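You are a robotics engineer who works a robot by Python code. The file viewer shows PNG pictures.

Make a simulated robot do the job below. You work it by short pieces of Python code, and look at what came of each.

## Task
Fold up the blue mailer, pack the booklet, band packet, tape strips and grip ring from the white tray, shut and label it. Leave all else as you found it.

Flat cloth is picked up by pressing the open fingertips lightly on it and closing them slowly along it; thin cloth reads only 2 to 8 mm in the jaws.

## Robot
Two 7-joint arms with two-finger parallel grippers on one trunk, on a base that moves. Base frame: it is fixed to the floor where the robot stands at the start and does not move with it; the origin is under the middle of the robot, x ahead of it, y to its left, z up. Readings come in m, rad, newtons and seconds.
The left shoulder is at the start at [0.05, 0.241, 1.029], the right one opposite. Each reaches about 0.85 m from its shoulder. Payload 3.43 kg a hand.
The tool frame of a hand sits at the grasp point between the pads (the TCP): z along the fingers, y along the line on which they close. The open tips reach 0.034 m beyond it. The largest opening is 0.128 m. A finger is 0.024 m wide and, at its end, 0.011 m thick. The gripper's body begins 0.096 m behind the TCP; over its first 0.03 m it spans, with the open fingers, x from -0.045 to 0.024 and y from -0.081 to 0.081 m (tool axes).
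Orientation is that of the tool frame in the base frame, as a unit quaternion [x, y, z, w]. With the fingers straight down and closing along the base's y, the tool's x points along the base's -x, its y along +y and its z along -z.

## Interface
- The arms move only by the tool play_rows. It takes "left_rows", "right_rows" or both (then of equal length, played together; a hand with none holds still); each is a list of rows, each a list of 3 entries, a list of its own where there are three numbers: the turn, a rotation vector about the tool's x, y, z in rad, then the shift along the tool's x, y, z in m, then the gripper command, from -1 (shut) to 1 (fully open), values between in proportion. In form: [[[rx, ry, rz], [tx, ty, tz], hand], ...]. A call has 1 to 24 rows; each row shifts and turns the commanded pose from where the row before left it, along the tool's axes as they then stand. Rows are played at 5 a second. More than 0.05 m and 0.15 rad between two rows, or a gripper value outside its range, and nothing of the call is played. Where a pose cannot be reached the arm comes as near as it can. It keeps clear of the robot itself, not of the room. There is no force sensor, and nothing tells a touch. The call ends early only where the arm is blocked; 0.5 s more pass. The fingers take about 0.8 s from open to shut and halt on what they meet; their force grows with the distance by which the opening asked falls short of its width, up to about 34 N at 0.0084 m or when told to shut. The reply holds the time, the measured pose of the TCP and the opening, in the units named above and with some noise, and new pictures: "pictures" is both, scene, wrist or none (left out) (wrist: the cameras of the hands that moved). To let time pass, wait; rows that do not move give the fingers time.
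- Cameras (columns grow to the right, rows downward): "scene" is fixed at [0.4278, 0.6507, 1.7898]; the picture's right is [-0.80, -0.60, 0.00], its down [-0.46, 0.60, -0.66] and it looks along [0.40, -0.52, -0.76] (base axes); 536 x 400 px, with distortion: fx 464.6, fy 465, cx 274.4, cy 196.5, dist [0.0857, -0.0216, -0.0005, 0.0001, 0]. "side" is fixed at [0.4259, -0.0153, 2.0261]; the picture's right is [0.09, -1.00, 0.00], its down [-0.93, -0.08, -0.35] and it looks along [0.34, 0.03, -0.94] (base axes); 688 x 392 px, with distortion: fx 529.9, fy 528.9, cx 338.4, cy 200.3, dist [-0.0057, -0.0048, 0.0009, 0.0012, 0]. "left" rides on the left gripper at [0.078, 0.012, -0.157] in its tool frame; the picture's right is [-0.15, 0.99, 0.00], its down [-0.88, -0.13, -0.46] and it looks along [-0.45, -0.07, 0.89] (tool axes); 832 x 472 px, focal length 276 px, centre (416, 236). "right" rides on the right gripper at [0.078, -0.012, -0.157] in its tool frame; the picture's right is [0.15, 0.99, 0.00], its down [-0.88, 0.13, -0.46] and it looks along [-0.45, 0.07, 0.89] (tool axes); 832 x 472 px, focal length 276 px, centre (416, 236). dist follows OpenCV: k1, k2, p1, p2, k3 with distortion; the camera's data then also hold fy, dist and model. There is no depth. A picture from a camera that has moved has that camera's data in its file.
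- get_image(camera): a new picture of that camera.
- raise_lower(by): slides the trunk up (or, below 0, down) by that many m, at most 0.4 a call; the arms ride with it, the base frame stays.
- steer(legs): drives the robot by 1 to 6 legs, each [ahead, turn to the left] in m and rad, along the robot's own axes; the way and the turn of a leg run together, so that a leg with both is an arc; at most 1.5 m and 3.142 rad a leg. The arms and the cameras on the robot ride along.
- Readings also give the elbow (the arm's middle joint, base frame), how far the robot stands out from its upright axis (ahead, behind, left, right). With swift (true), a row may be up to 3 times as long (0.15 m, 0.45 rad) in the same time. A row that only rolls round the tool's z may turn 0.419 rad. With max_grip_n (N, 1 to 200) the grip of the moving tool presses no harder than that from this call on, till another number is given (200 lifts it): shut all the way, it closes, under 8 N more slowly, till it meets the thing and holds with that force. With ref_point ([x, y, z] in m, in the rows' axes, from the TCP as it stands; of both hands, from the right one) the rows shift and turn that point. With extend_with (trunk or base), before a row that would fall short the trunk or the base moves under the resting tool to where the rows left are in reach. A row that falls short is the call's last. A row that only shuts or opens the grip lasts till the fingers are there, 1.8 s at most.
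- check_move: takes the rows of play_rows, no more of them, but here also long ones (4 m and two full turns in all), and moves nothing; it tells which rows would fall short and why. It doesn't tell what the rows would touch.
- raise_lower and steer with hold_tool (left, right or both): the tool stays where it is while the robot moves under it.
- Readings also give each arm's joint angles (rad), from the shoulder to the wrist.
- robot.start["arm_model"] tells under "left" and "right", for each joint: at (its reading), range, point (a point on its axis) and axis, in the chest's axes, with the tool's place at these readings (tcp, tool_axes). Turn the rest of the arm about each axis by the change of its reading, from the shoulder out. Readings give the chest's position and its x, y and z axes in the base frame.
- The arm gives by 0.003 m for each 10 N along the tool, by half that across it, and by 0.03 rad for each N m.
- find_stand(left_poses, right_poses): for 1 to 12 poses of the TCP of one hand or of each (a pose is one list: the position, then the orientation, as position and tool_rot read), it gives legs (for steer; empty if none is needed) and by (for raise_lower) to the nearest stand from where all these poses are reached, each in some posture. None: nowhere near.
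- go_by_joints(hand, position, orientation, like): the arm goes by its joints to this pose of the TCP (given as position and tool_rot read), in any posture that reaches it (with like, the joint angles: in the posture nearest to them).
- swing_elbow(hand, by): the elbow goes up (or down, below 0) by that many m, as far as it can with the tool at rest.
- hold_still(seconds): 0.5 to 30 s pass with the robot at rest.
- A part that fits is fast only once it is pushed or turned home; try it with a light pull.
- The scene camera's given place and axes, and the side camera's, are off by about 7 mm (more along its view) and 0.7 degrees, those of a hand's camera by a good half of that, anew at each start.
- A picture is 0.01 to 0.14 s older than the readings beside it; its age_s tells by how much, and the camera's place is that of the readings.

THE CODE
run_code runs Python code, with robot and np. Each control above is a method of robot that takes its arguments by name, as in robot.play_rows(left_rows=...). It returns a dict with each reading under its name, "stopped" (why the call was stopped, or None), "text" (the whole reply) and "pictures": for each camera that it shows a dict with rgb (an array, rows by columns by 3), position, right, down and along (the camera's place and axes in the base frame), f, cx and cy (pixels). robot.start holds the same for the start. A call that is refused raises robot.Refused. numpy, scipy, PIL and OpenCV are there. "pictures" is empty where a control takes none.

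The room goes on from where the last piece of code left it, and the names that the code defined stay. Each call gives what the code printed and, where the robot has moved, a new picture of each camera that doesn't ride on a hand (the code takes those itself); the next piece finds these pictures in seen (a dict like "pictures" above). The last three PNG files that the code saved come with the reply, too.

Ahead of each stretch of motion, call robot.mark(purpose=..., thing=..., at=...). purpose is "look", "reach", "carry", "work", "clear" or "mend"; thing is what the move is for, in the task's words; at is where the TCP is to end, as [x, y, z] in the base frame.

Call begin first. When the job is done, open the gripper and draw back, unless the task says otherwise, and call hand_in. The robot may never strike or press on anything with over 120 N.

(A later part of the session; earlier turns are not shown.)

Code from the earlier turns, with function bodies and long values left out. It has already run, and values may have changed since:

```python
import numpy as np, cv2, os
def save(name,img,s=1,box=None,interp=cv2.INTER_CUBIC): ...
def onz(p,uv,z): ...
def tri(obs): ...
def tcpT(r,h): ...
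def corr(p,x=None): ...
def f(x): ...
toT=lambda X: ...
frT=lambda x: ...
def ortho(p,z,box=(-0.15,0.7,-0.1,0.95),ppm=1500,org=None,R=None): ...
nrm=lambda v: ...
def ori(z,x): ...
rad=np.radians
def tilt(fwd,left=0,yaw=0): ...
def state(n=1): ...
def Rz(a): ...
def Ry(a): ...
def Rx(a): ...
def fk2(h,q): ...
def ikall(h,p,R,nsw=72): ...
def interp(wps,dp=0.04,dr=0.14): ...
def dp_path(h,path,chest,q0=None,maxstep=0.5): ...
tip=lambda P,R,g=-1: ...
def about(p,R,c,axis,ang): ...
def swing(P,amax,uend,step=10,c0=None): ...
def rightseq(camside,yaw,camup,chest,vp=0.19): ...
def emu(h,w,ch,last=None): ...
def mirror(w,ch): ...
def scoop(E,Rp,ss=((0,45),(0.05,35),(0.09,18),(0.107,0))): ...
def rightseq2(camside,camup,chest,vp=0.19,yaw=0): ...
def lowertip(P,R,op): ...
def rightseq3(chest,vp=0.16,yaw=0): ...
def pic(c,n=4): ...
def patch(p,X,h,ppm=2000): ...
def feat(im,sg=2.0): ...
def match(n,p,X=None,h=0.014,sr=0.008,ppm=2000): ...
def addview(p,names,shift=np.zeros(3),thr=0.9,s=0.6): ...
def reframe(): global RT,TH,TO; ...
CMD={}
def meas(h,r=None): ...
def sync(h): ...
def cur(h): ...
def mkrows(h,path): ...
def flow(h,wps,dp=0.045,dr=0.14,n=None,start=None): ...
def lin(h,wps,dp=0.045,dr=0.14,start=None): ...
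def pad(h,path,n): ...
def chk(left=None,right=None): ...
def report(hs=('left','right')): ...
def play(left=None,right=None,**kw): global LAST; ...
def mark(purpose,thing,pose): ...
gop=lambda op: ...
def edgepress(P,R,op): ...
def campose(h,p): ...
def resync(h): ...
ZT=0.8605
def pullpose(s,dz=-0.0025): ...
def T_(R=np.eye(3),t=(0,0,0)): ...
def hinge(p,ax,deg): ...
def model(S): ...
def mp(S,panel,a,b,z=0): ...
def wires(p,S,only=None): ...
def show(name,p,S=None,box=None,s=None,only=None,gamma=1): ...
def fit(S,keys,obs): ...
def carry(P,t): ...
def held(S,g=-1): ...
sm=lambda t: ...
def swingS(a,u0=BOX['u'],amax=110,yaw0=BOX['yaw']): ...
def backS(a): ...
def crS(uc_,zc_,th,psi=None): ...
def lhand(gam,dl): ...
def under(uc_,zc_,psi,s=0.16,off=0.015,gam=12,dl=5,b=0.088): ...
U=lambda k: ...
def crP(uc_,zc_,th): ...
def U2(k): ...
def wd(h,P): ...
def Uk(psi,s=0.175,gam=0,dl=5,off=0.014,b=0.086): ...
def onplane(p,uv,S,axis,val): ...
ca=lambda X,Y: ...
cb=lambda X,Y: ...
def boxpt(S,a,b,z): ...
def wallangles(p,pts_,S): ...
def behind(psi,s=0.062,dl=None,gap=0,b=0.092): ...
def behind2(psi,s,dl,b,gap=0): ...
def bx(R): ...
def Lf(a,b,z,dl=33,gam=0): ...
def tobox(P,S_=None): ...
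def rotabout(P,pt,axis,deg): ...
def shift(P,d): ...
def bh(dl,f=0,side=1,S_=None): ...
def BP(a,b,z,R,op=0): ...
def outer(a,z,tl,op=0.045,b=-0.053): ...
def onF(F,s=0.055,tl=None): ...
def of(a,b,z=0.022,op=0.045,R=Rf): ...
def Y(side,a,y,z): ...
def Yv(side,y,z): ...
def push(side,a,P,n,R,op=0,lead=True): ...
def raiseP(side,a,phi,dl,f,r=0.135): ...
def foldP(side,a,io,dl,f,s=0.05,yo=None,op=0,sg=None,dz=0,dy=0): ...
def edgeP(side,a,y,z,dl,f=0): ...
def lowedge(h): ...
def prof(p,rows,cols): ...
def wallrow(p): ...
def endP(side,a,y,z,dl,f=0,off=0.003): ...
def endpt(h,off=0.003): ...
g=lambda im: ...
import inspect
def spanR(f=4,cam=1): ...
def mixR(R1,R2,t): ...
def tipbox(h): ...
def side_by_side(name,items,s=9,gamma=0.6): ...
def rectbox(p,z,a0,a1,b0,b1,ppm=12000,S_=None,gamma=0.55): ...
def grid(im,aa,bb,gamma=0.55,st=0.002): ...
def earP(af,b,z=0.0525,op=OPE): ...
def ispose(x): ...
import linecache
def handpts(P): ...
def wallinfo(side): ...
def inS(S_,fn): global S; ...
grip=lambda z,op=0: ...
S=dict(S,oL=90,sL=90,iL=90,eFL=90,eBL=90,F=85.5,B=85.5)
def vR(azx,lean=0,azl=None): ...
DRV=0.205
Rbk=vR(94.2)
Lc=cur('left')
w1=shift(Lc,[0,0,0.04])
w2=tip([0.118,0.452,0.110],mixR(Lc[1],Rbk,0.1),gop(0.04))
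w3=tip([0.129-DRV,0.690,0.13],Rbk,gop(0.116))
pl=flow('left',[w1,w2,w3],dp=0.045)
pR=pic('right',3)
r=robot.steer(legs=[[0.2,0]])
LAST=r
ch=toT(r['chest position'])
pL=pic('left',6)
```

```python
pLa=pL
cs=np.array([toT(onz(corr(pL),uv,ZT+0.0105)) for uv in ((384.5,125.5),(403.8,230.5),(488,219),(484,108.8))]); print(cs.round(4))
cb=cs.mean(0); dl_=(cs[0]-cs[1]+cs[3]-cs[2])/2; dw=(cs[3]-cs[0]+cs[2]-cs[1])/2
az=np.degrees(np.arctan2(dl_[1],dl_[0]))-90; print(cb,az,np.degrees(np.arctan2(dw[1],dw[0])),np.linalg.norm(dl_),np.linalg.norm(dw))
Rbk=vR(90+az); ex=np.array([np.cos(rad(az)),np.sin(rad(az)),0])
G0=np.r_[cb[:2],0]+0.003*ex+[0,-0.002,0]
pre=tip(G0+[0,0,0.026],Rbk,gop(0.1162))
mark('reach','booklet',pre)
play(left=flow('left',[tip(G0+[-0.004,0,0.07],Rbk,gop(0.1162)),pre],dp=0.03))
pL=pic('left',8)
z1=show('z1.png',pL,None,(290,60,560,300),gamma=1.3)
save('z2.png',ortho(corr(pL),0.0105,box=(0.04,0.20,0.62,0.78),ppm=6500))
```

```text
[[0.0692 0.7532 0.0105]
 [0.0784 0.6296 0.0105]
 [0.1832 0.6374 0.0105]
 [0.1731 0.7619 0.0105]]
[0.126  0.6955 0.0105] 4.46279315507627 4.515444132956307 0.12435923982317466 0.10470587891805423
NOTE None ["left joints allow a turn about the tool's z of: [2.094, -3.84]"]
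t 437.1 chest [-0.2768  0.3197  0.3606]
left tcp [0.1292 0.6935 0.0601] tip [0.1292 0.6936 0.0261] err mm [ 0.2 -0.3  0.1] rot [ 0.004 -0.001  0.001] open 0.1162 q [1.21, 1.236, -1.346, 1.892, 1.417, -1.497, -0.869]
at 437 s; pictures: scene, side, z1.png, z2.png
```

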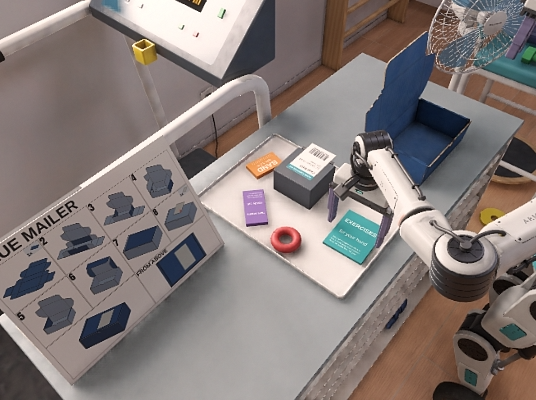

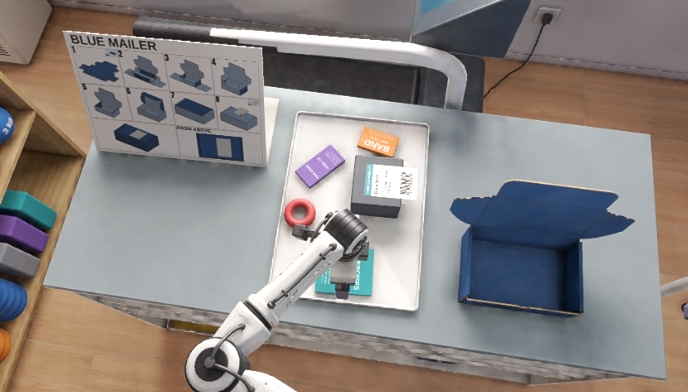

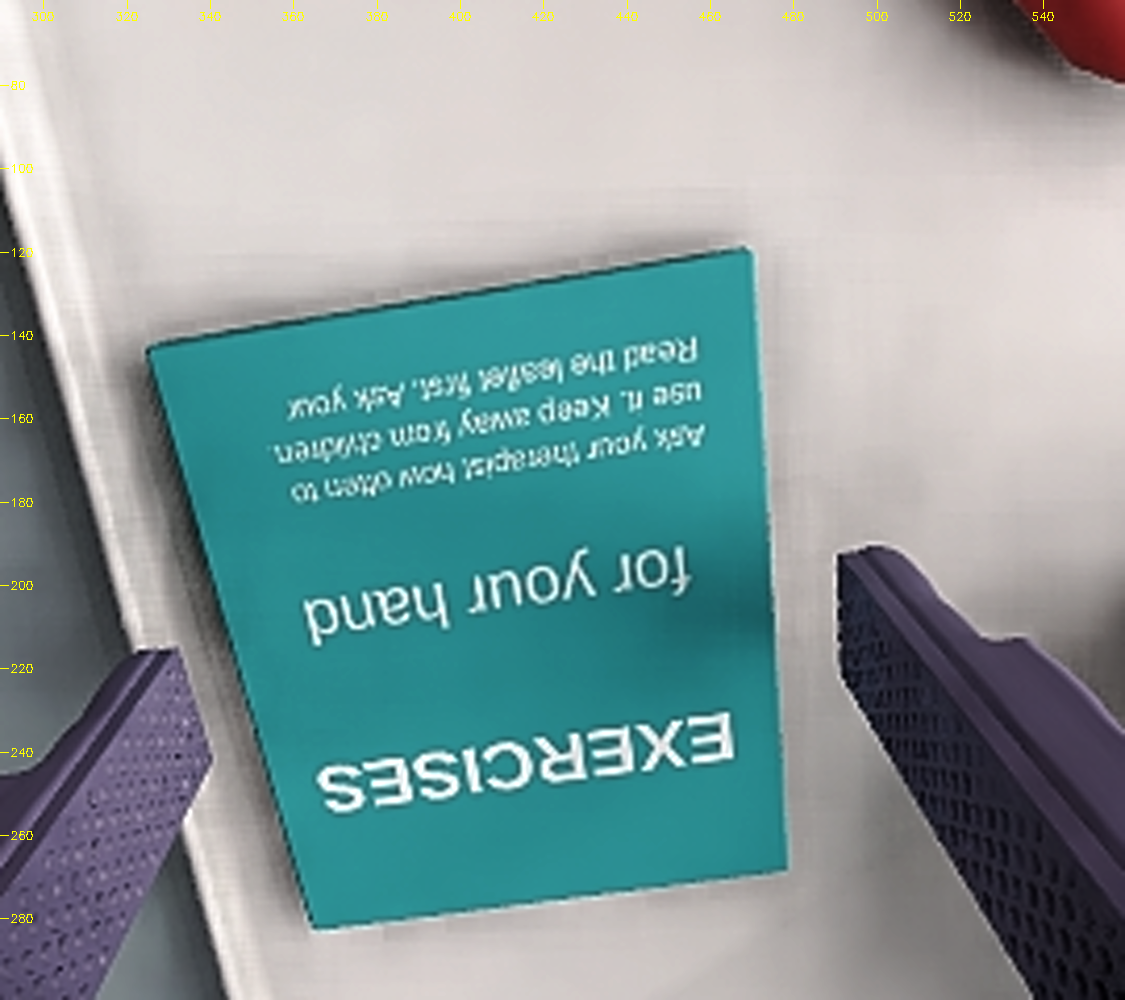

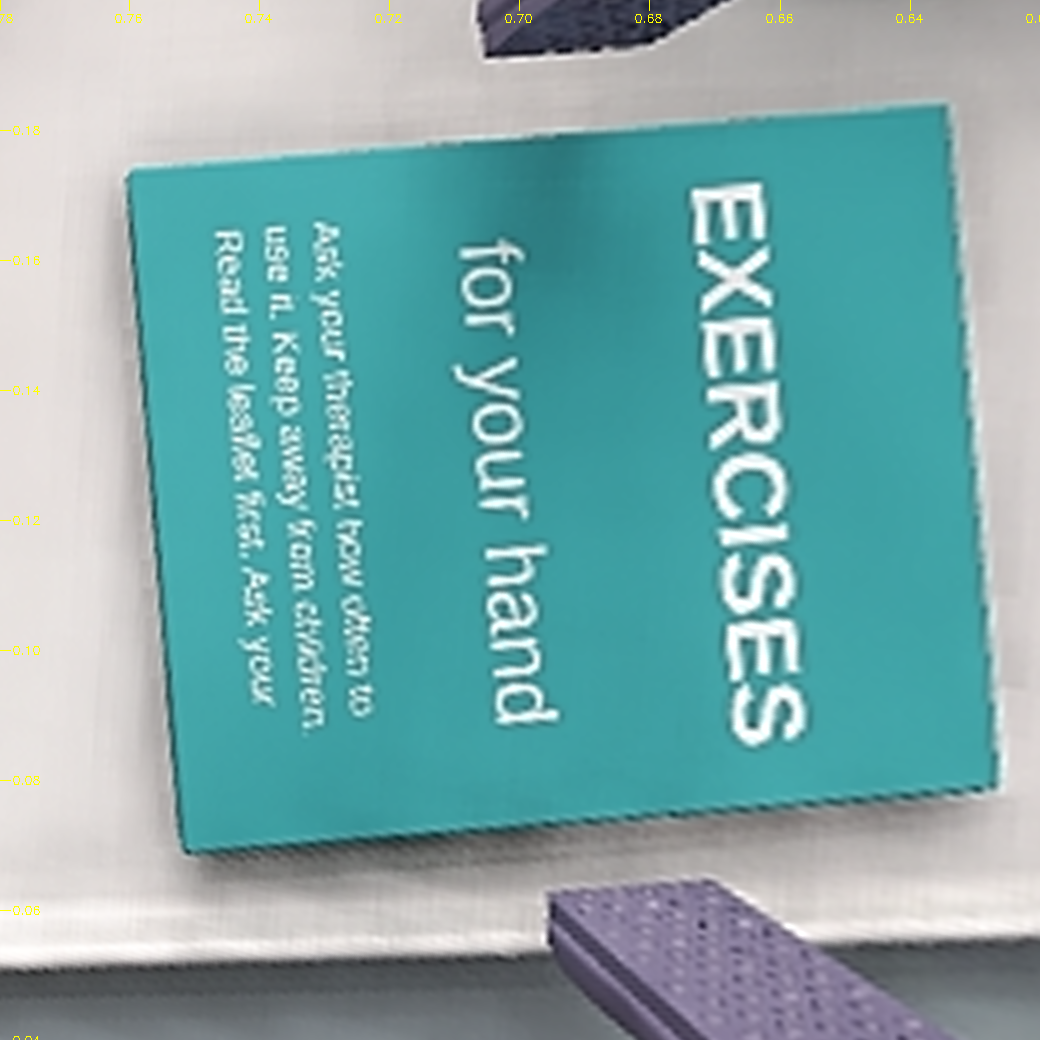

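```python
uva=((384.5,125.5),(403.8,230.5),(488,219),(484,108.8)); uvb=((325.2,143.3),(364.7,282.8),(478.2,268.5),(469.7,119.2))
for x,y in zip(uva,uvb):
    X,e=tri([(corr(pLa),x),(corr(pL),y)]); print(toT(X).round(4),e)
ey=np.array([-ex[1],ex[0],0])
def loc(P): d=P-np.r_[G0[:2],0]; return np.array([d@ex,d@ey,d[2]]).round(4)
print('fingers',[loc(toT(onz(corr(pL),uv,ZT+0.0261))) for uv in ((332.5,215.5),(340.5,241.5),(490.5,192.5),(491,221.5),(321.5,216))])
for z in (0.008,0.0105,0.013): print('booklet',z,[loc(toT(onz(corr(pL),uv,ZT+z))) for uv in uvb])
print('rim',[loc(toT(onz(corr(pL),uv,ZT+0.012))) for uv in ((318,206),(322.5,206),(328,206),(339,280),(343,280))])
# heights of the block's foot (tray floor) from the side and scene cameras
pc_=pic('scene',4)
print('block foot',[toT(onz(corr(pLa),(557.5,162.5),ZT+z)).round(4) for z in (0.002,0.004,0.006)])
```

```text
[0.0694 0.7525 0.0116] [0.8, 1.2]
[0.0797 0.632  0.0172] [0.9, 1.3]
[0.1802 0.6432 0.0234] [0.4, 0.6]
[0.1723 0.7615 0.0159] [0.8, 1.1]
fingers [array([-0.06  ,  0.0124,  0.0261]), array([-0.06  , -0.0102,  0.0261]), array([0.0591, 0.0126, 0.0261]), array([ 0.0589, -0.0108,  0.0261]), array([-0.0683,  0.0133,  0.0261])]
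booklet 0.008 [array([-0.0559,  0.0621,  0.008 ]), array([-0.0562, -0.0651,  0.008 ]), array([ 0.0504, -0.0655,  0.008 ]), array([0.0502, 0.0628, 0.008 ])]
booklet 0.0105 [array([-0.0551,  0.0623,  0.0105]), array([-0.0554, -0.0634,  0.0105]), array([ 0.0499, -0.0637,  0.0105]), array([0.0497, 0.063 , 0.0105])]
booklet 0.013 [array([-0.0543,  0.0626,  0.013 ]), array([-0.0546, -0.0616,  0.013 ]), array([ 0.0495, -0.0619,  0.013 ]), array([0.0493, 0.0632, 0.013 ])]
rim [array([-0.0743,  0.0169,  0.012 ]), array([-0.0708,  0.0164,  0.012 ]), array([-0.0665,  0.0157,  0.012 ]), array([-0.0774, -0.0556,  0.012 ]), array([-0.0738, -0.0562,  0.012 ])]
block foot [array([0.2623, 0.6988, 0.002 ]), array([0.2613, 0.6993, 0.004 ]), array([0.2603, 0.6998, 0.006 ])]
at 437 s; pictures: none, as the robot has not moved
```

```python
Gz=lambda z,op:tip(G0+[0,0,z],Rbk,gop(op))
mark('reach','booklet',Gz(0.0048,0))
play(left=[Gz(0.022,0.1105),Gz(0.017,0.1105),Gz(0.011,0.1105),Gz(0.0065,0.1105),Gz(0.0048,0.1105)])
ez=meas('left')[0][2]-cur('left')[0][2]
if ez<0.0018:
    play(left=[Gz(0.0048,0.09)],max_grip_n=15)
pL=pic('left',4)
z1=show('z1.png',pL,None,(290,60,560,320),gamma=1.3)
```

```text
NOTE None ["left joints allow a turn about the tool's z of: [2.094, -3.84]"]
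t 438.3 chest [-0.2768  0.3198  0.3605]
left tcp [0.1288 0.6938 0.0395] tip [0.1288 0.6939 0.0055] err mm [-0.2  0.   0.7] rot [ 0.004 -0.001  0.001] open 0.1103 q [1.169, 1.225, -1.361, 1.874, 1.386, -1.449, -0.869]
NOTE None ["left joints allow a turn about the tool's z of: [2.094, -3.84]"]
t 439.4 chest [-0.2768  0.3198  0.3605]
left tcp [0.1287 0.6938 0.0395] tip [0.1287 0.6939 0.0055] err mm [-0.3  0.   0.7] rot [ 0.004 -0.001  0.001] open 0.1048 q [1.168, 1.225, -1.361, 1.876, 1.384, -1.449, -0.869]
at 439 s; pictures: scene, side, z1.png
```

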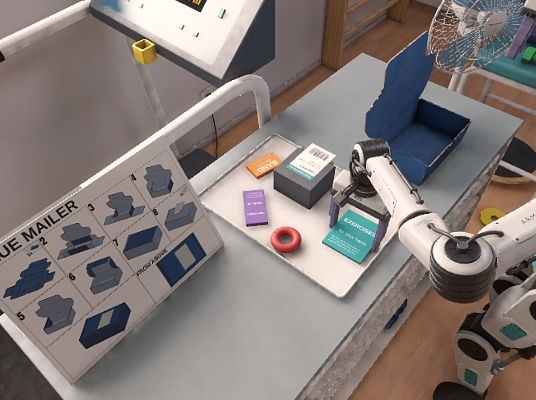

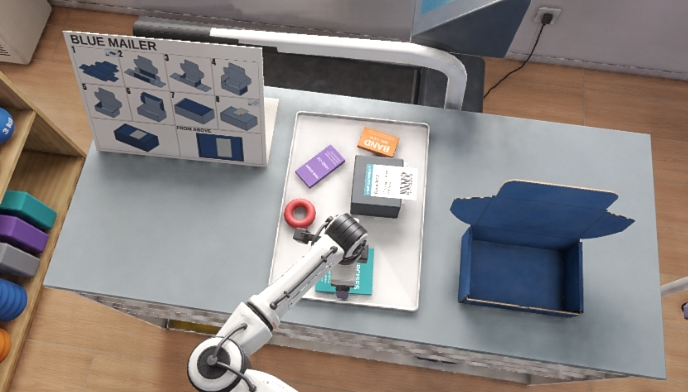

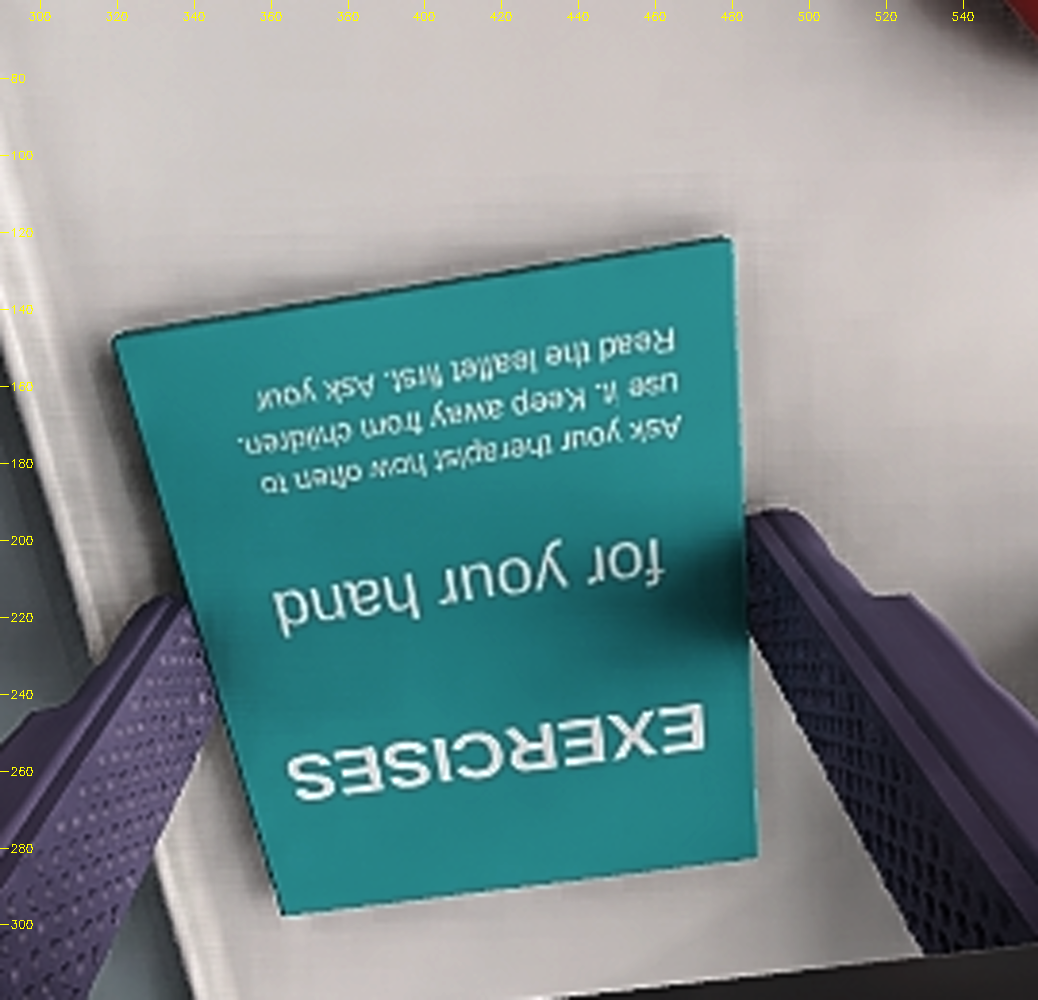

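```python
Rbx=vR(180+S['yaw'])
gB=gop(0.09)
w1=tip(G0+[0,0,0.035],Rbk,gB); w2=tip([0.128,0.64,0.108],mixR(Rbk,Rbx,0.2),gB); w3=tip([0.148,0.42,0.118],mixR(Rbk,Rbx,0.92),gB)
w4=tip(boxpt(S,0.003,0.004,0.098),Rbx,gB)
pl=flow('left',[w1,w2,w3,w4],dp=0.04); print(len(pl),wd('left',w4))
if chk(left=pl+[tip(boxpt(S,0.005,0,0.004),Rbx,gB)]):
    mark('carry','booklet',tip(boxpt(S,0.005,0,0.004),Rbx,gB))
    play(left=pl)
pL=pic('left',6)
z1=show('z1.png',pL,S,(180,20,680,330),gamma=0.7,only=['base','F','B','oL','oR'])
```

```text
14 0.46971871213099886
check(15 rows): every row is in reach
NOTE None ["left joints allow a turn about the tool's z of: [4.189, -1.745]"]
t 442.7 chest [-0.2768  0.3198  0.3605]
left tcp [0.1725 0.3234 0.131 ] tip [0.1726 0.3234 0.097 ] err mm [-0.4 -0.7 -1. ] rot [ 0.    -0.002 -0.001] open 0.1048 q [1.433, 0.171, -1.377, 1.518, 1.422, -1.731, 1.318]
at 443 s; pictures: scene, side, z1.png
```

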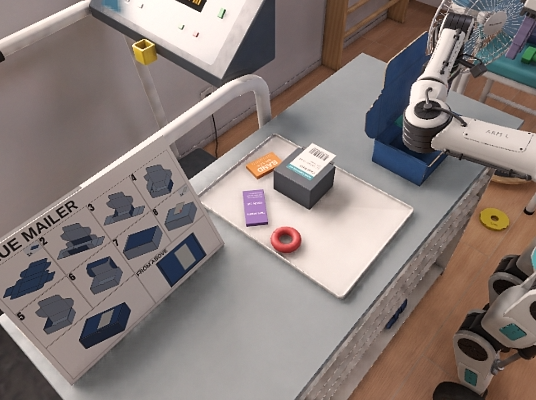

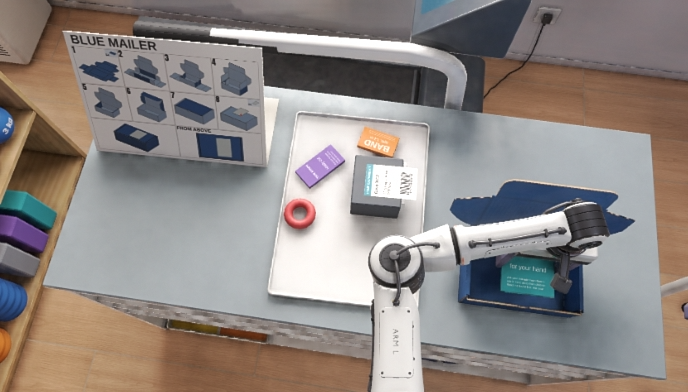

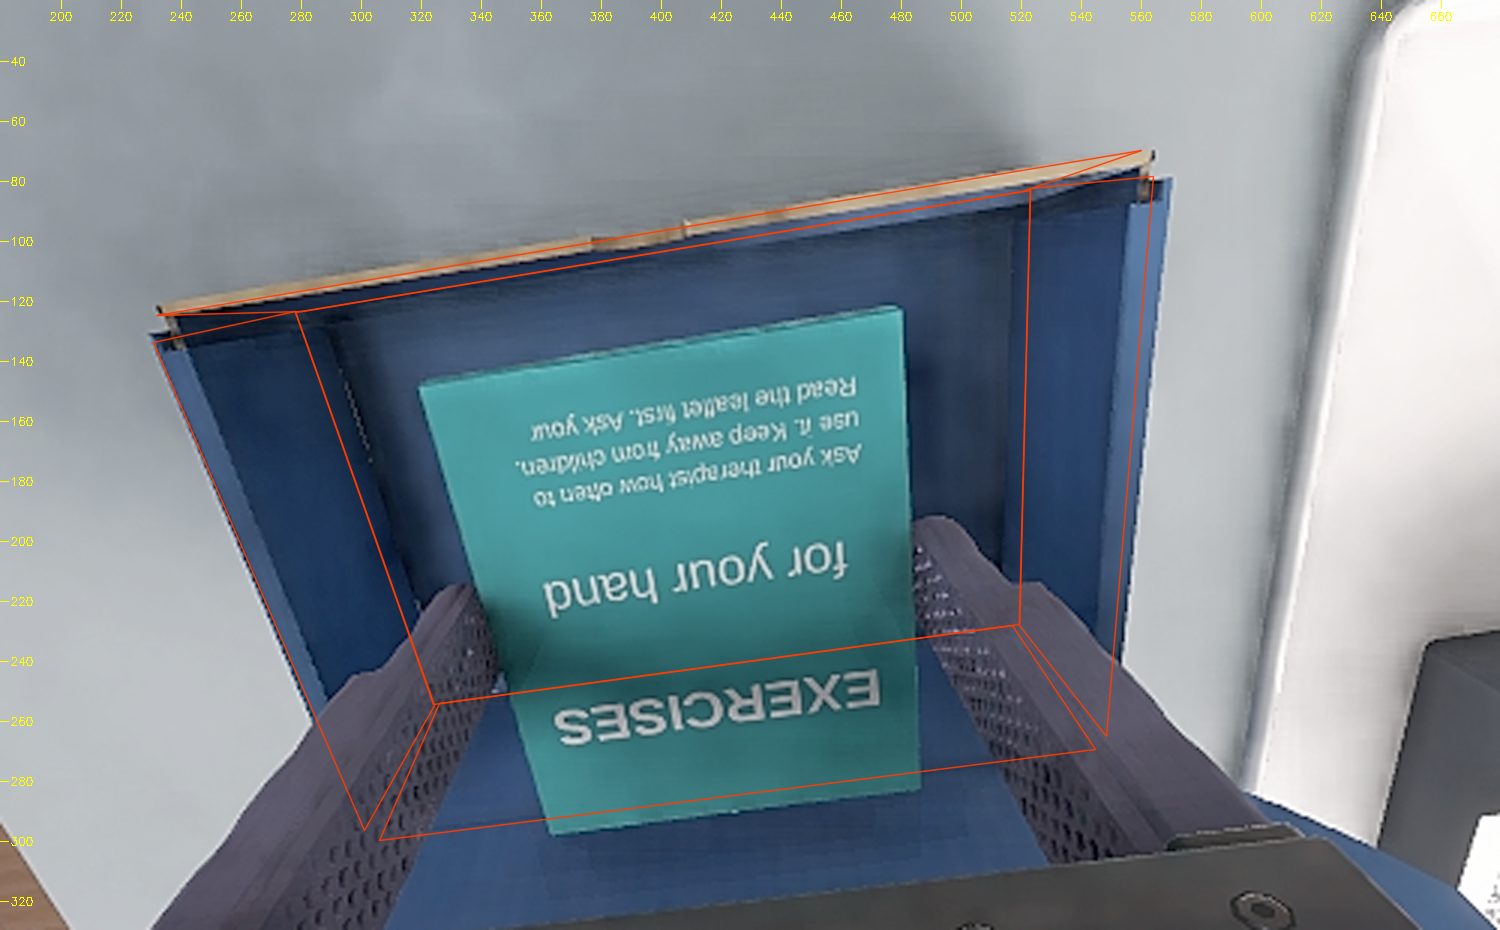

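```python
pL=pic('left',10)
side_by_side('z1.png',[(pL,(275,120,325,190)),(pL,(495,85,545,160))],s=14,gamma=0.5)
side_by_side('z2.png',[(pL,(222,112,262,152)),(pL,(540,62,580,102))],s=18,gamma=0.6)
```

```text
at 443 s; pictures: z1.png, z2.png
```

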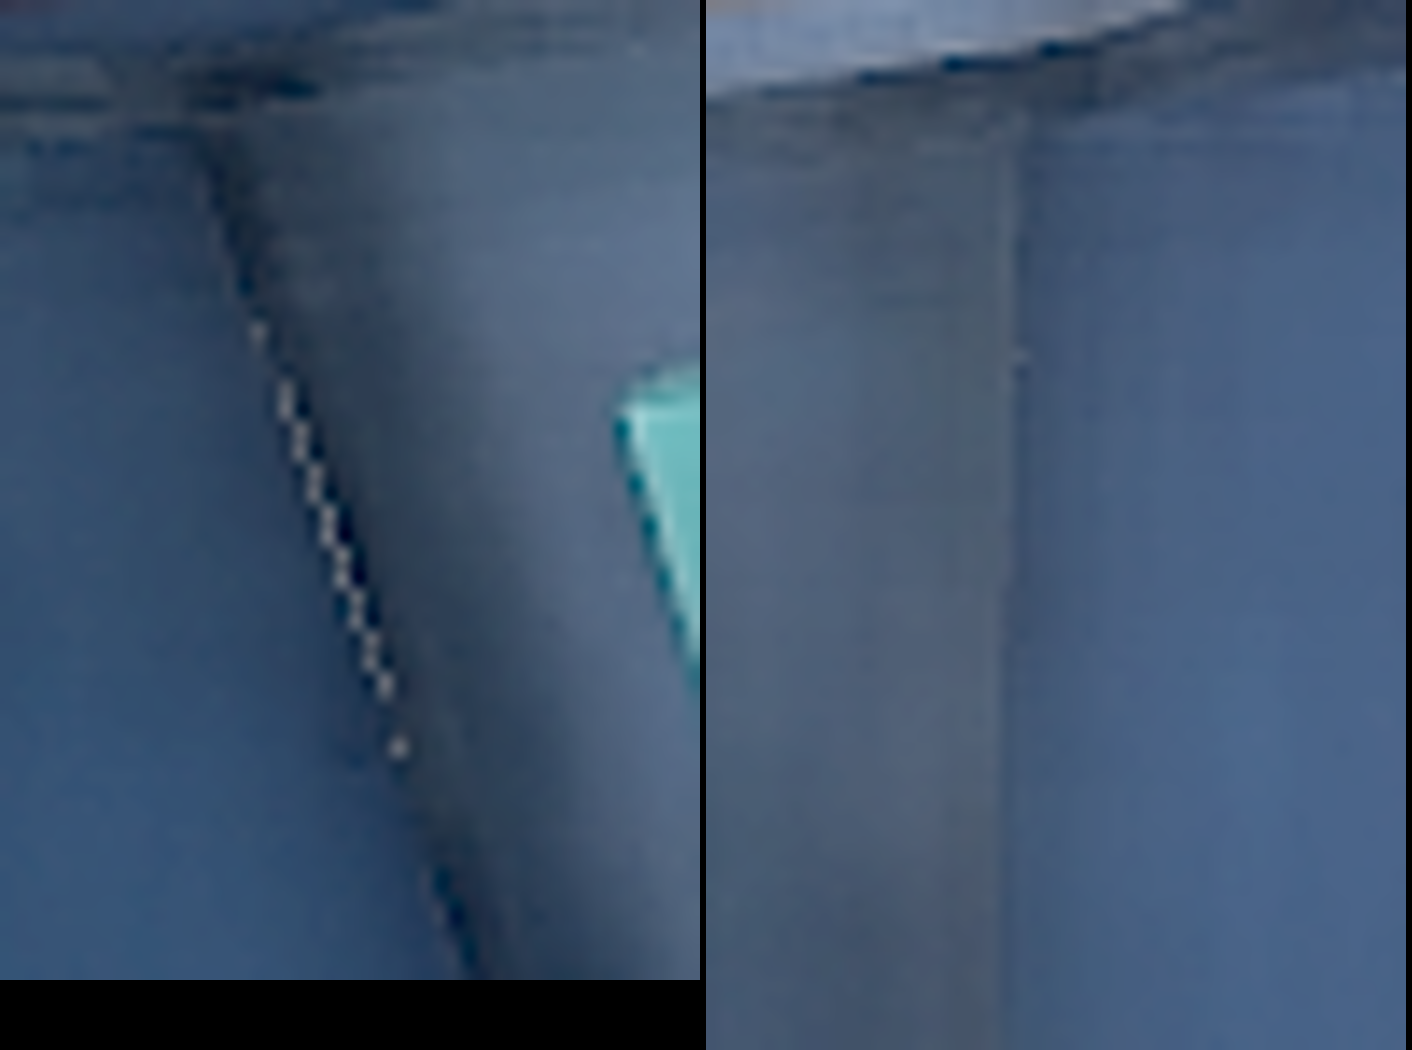

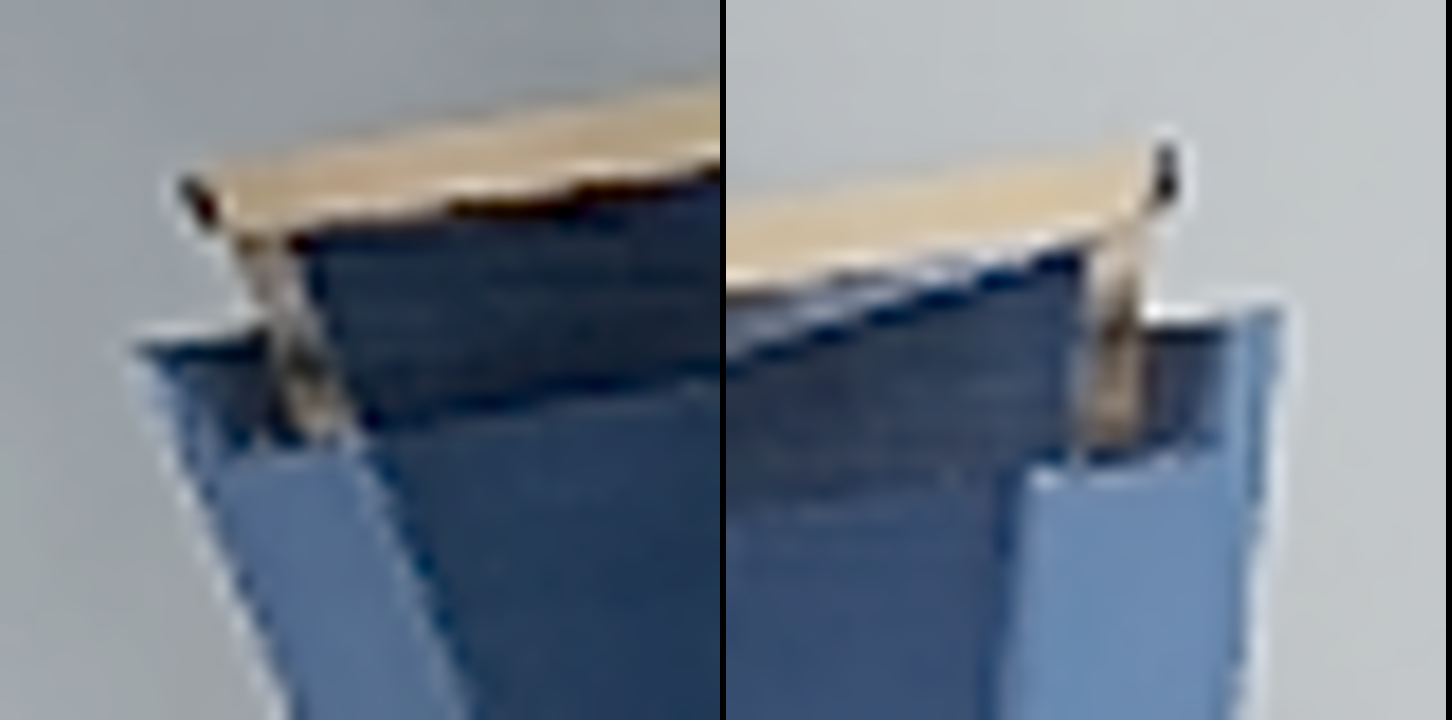

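```python
for nm,uv,z in (('R outer corner',(229.3,131),0.079),('R spine inner',(241.5,137),0.081),('R spine inner far',(289.5,248),0.081),('R outer far',(282,256),0.079),('L outer corner',(570.5,79),0.079),('L spine inner',(556.3,88),0.080),('L spine inner far',(545.5,222),0.080),('F top R',(232.5,123.5),0.078),('F top L',(563.5,72),0.078)):
    print(nm,onplane(pL,uv,S,2,z).round(4))
ps=pic('side',6)
z3=show('z3.png',ps,S,(440,170,660,340),gamma=0.8)
```

```text
R outer corner [-0.0768 -0.1174  0.079 ]
R spine inner [-0.0718 -0.1094  0.081 ]
R spine inner far [ 0.0209 -0.108   0.081 ]
R outer far [ 0.0287 -0.1186  0.079 ]
L outer corner [-0.0739  0.1215  0.079 ]
L spine inner [-0.0699  0.1121  0.08  ]
L spine inner far [0.0301 0.1114 0.08  ]
F top R [-0.0812 -0.1135  0.078 ]
F top L [-0.0787  0.117   0.078 ]
at 443 s; pictures: z3.png
```

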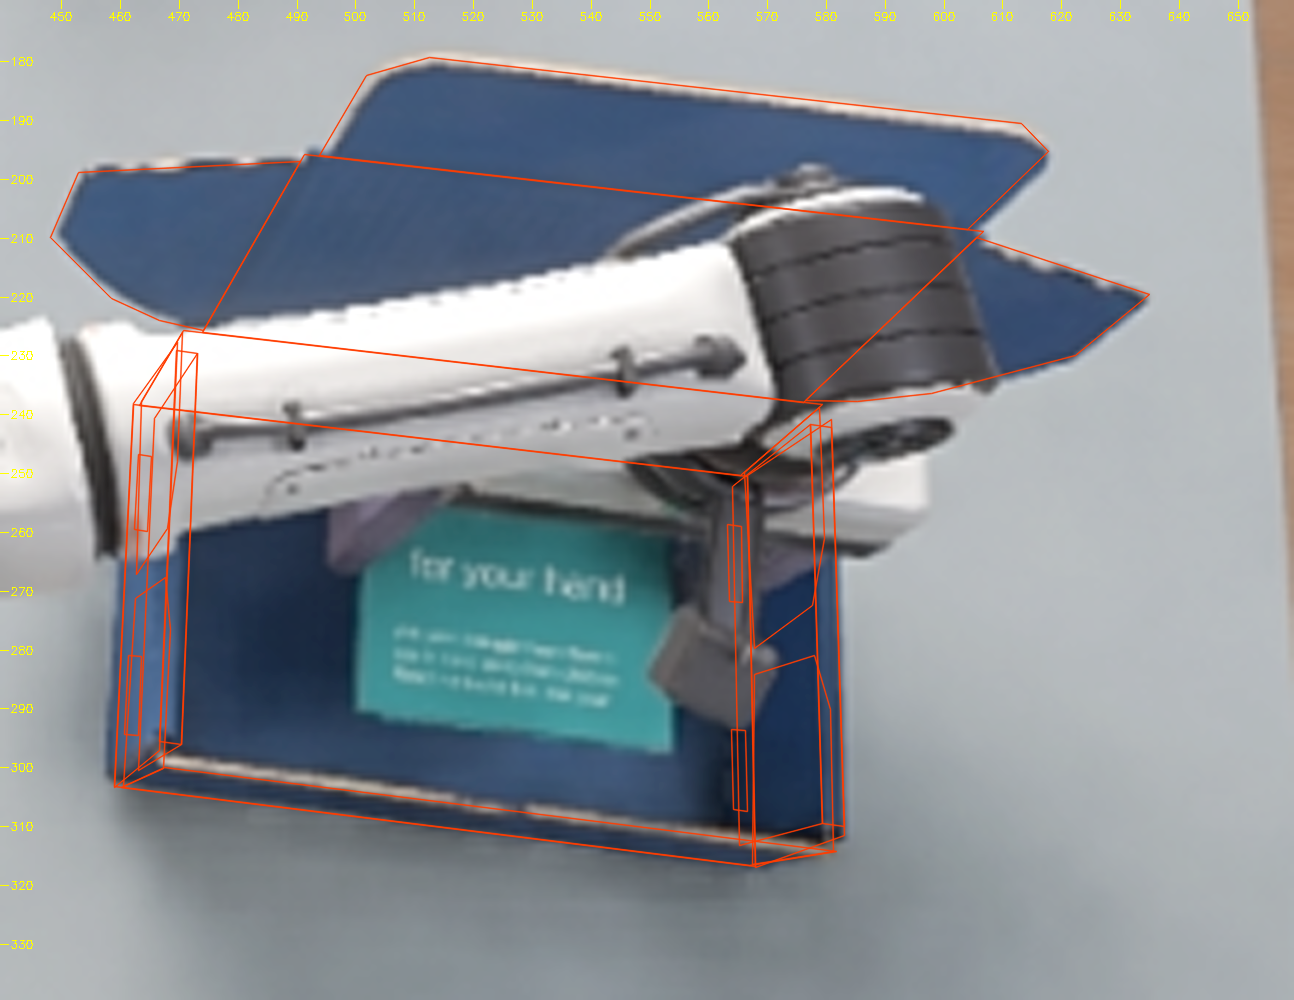

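```python
S=dict(S,u=0.1705,v=0.3215,yaw=0.7)
Rbx=vR(180+S['yaw'])
Rpr=vR(-90+S['yaw'],14,90+S['yaw'])
PR=lambda b,z:BP(-0.012,b,z,Rpr,0)
Lw=tip(boxpt(S,0.0,0.105,0.102),Rbx,gB)
Rc=cur('right')
pr=flow('right',[BP(-0.04,-0.17,0.150,mixR(Rc[1],Rpr,0.7),0.005),PR(-0.1100,0.105),PR(-0.1102,0.087)],dp=0.035)
pl=flow('left',[Lw],dp=0.03)
print(len(pr),wd('right',pr[-1]))
if chk(left=pl,right=pr+[PR(-0.112,0.057)]):
    mark('mend','blue mailer: press right wall top fully home',PR(-0.1105,0.079))
    play(left=pl,right=pr,max_grip_n=15)
pLa=pic('left',8); pRa=pic('right',4)
z1=show('z1.png',pLa,None,(60,60,420,330),gamma=0.7)
z2=show('z2.png',pRa,S,(200,60,640,330),gamma=0.7,only=['base','F','B','oR','sR'])
print(tipbox('right'))
```

```text
12 0.42874519809720035
check(13 rows): every row is in reach
NOTE None ["left joints allow a turn about the tool's z of: [4.189, -1.745]", "right joints allow a turn about the tool's z of: [3.142, -2.618]"]
t 445.5 chest [-0.2767  0.3201  0.3591]
left tcp [0.1708 0.4257 0.1361] tip [0.1708 0.4258 0.1021] err mm [ 1.6 -0.8  0.1] rot [ 0.004  0.    -0.004] open 0.1048 q [1.433, 0.478, -1.356, 1.73, 1.473, -1.74, 1.215]
right tcp [0.1614 0.2207 0.1203] tip [0.1614 0.2125 0.0873] err mm [1.6 1.3 0.3] rot [0.    0.003 0.003] open 0.0002 q [1.614, 0.384, -1.658, 1.716, 1.548, -1.731, -0.236]
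[-0.0104 -0.1089  0.0873]
at 445 s; pictures: scene, side, z1.png, z2.png
```

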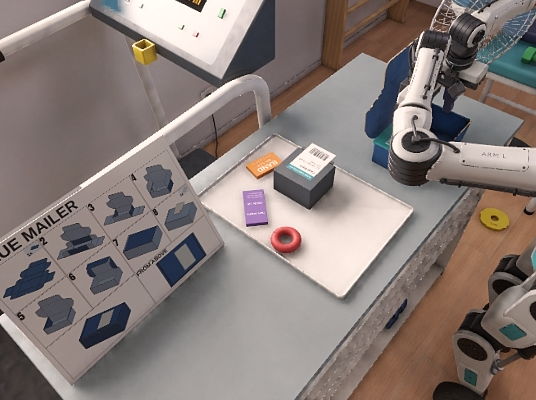

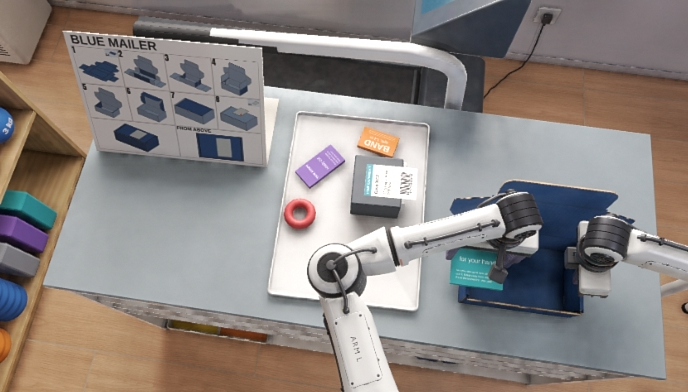

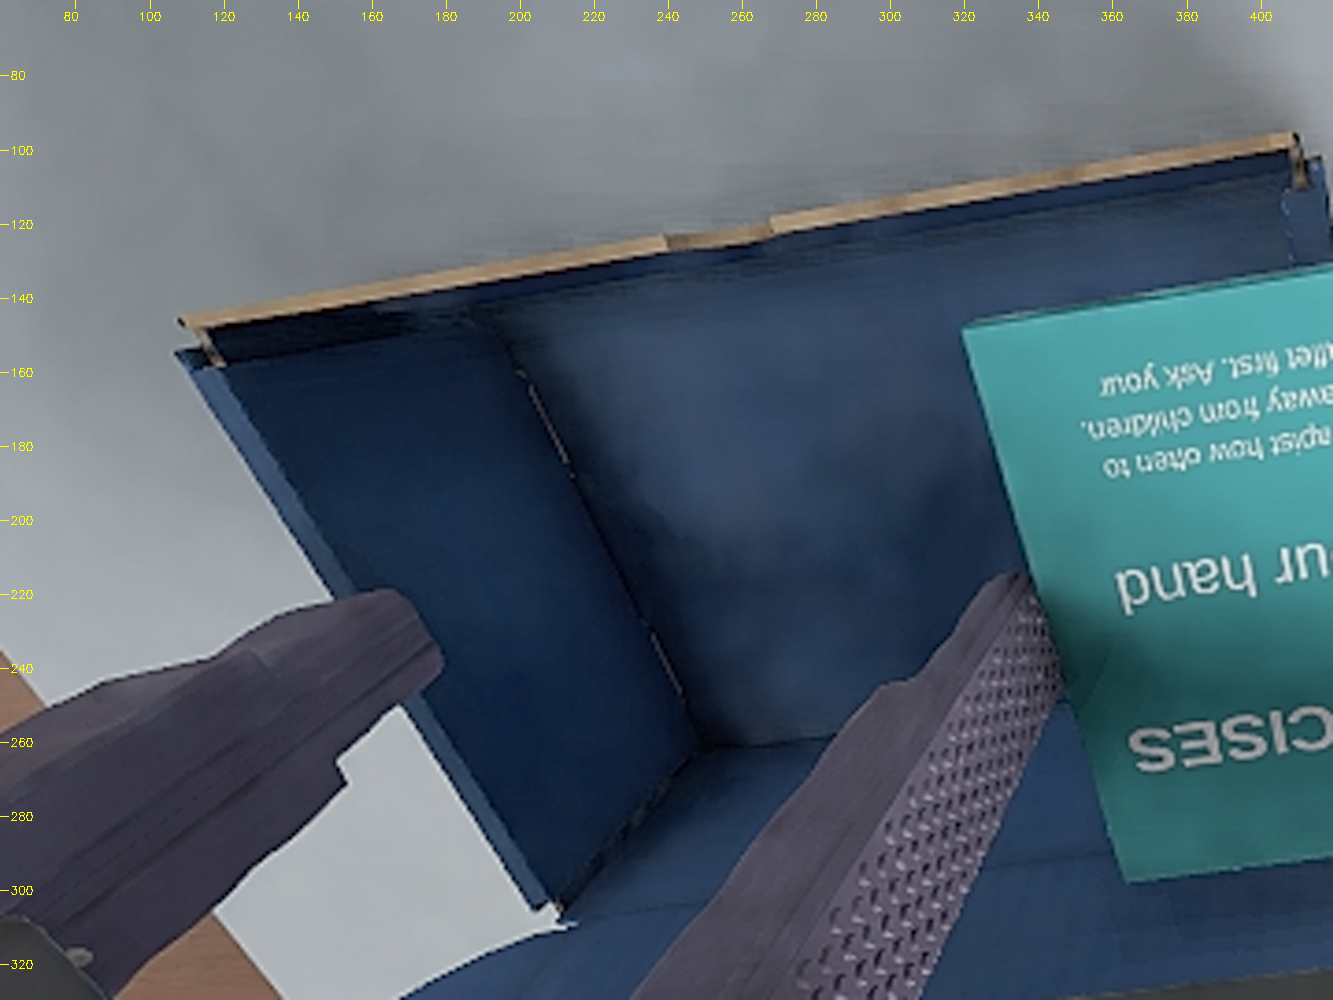

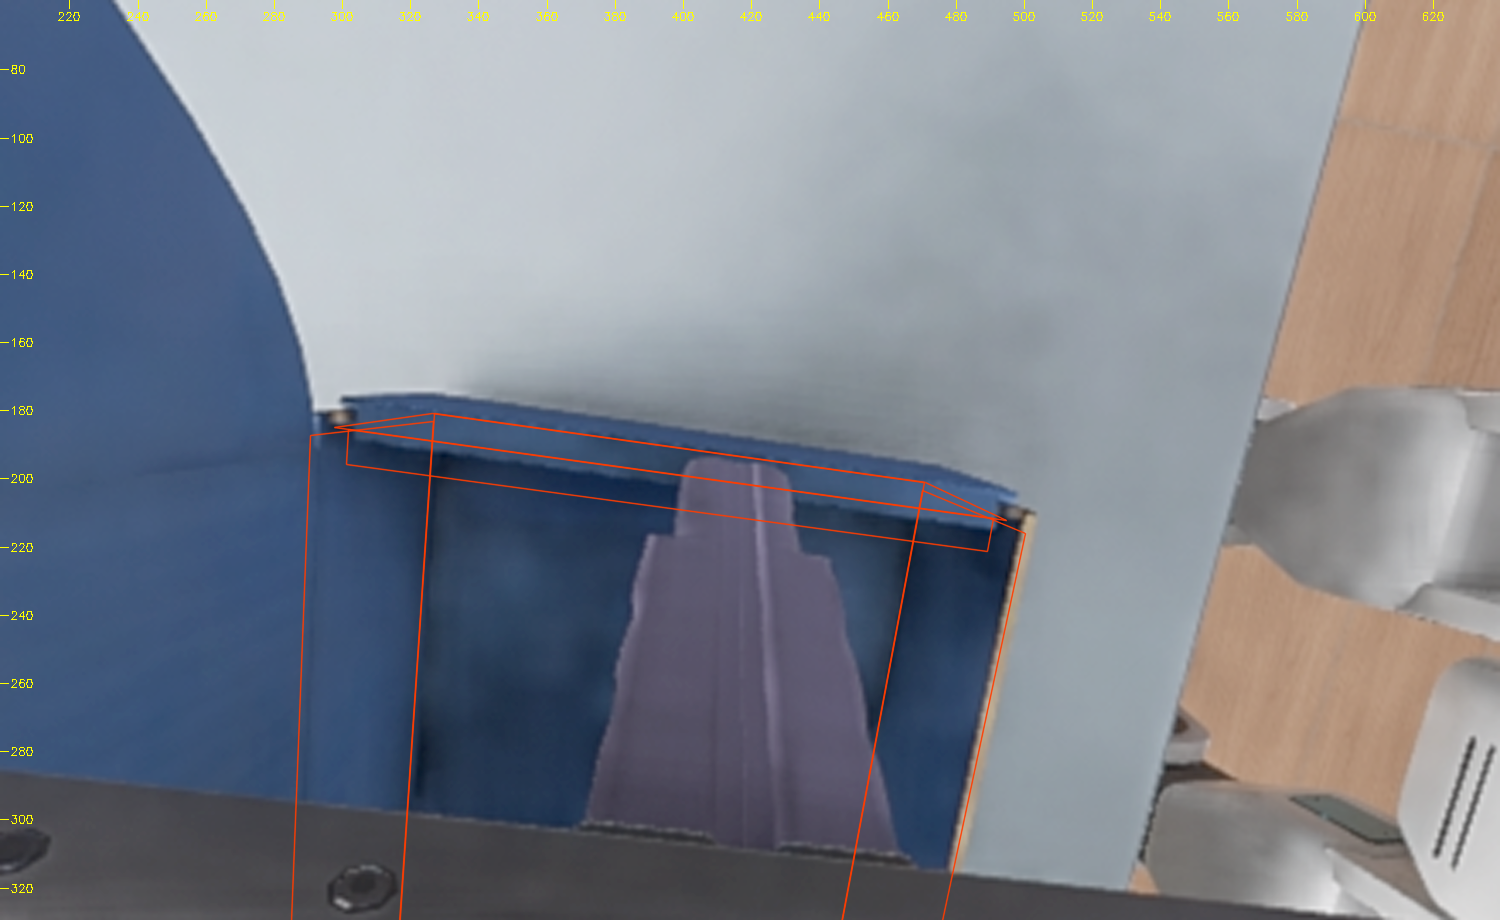

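```python
play(right=[PR(-0.1128,0.083),PR(-0.1132,0.077),PR(-0.1136,0.071),PR(-0.114,0.066),PR(-0.1143,0.0625),PR(-0.1143,0.0625)])
print(tipbox('right').round(4))
pLb=pic('left',8)
LAST=robot.hold_still(seconds=5); print(tipbox('right').round(4))
pL=pic('left',8); pR=pic('right',4)
side_by_side('z1.png',[(p,(190,145,260,265)) for p in (pLa,pLb,pL)],s=7.5,gamma=0.5)
side_by_side('z2.png',[(p,(100,138,140,178)) for p in (pLa,pLb,pL)],s=13,gamma=0.6)
```

```text
NOTE None ["right joints allow a turn about the tool's z of: [3.316, -2.618]"]
t 446.7 chest [-0.2784  0.3193  0.3607]
right tcp [0.1595 0.2206 0.1102] tip [0.1598 0.2123 0.0772] err mm [-0.3  5.3 14.7] rot [-0.001 -0.007  0.002] open 0.0002 q [1.593, 0.389, -1.667, 1.723, 1.52, -1.717, -0.229]
[-0.012  -0.109   0.0772]
[-0.0119 -0.109   0.0771]
at 452 s; pictures: scene, side, z1.png, z2.png
```

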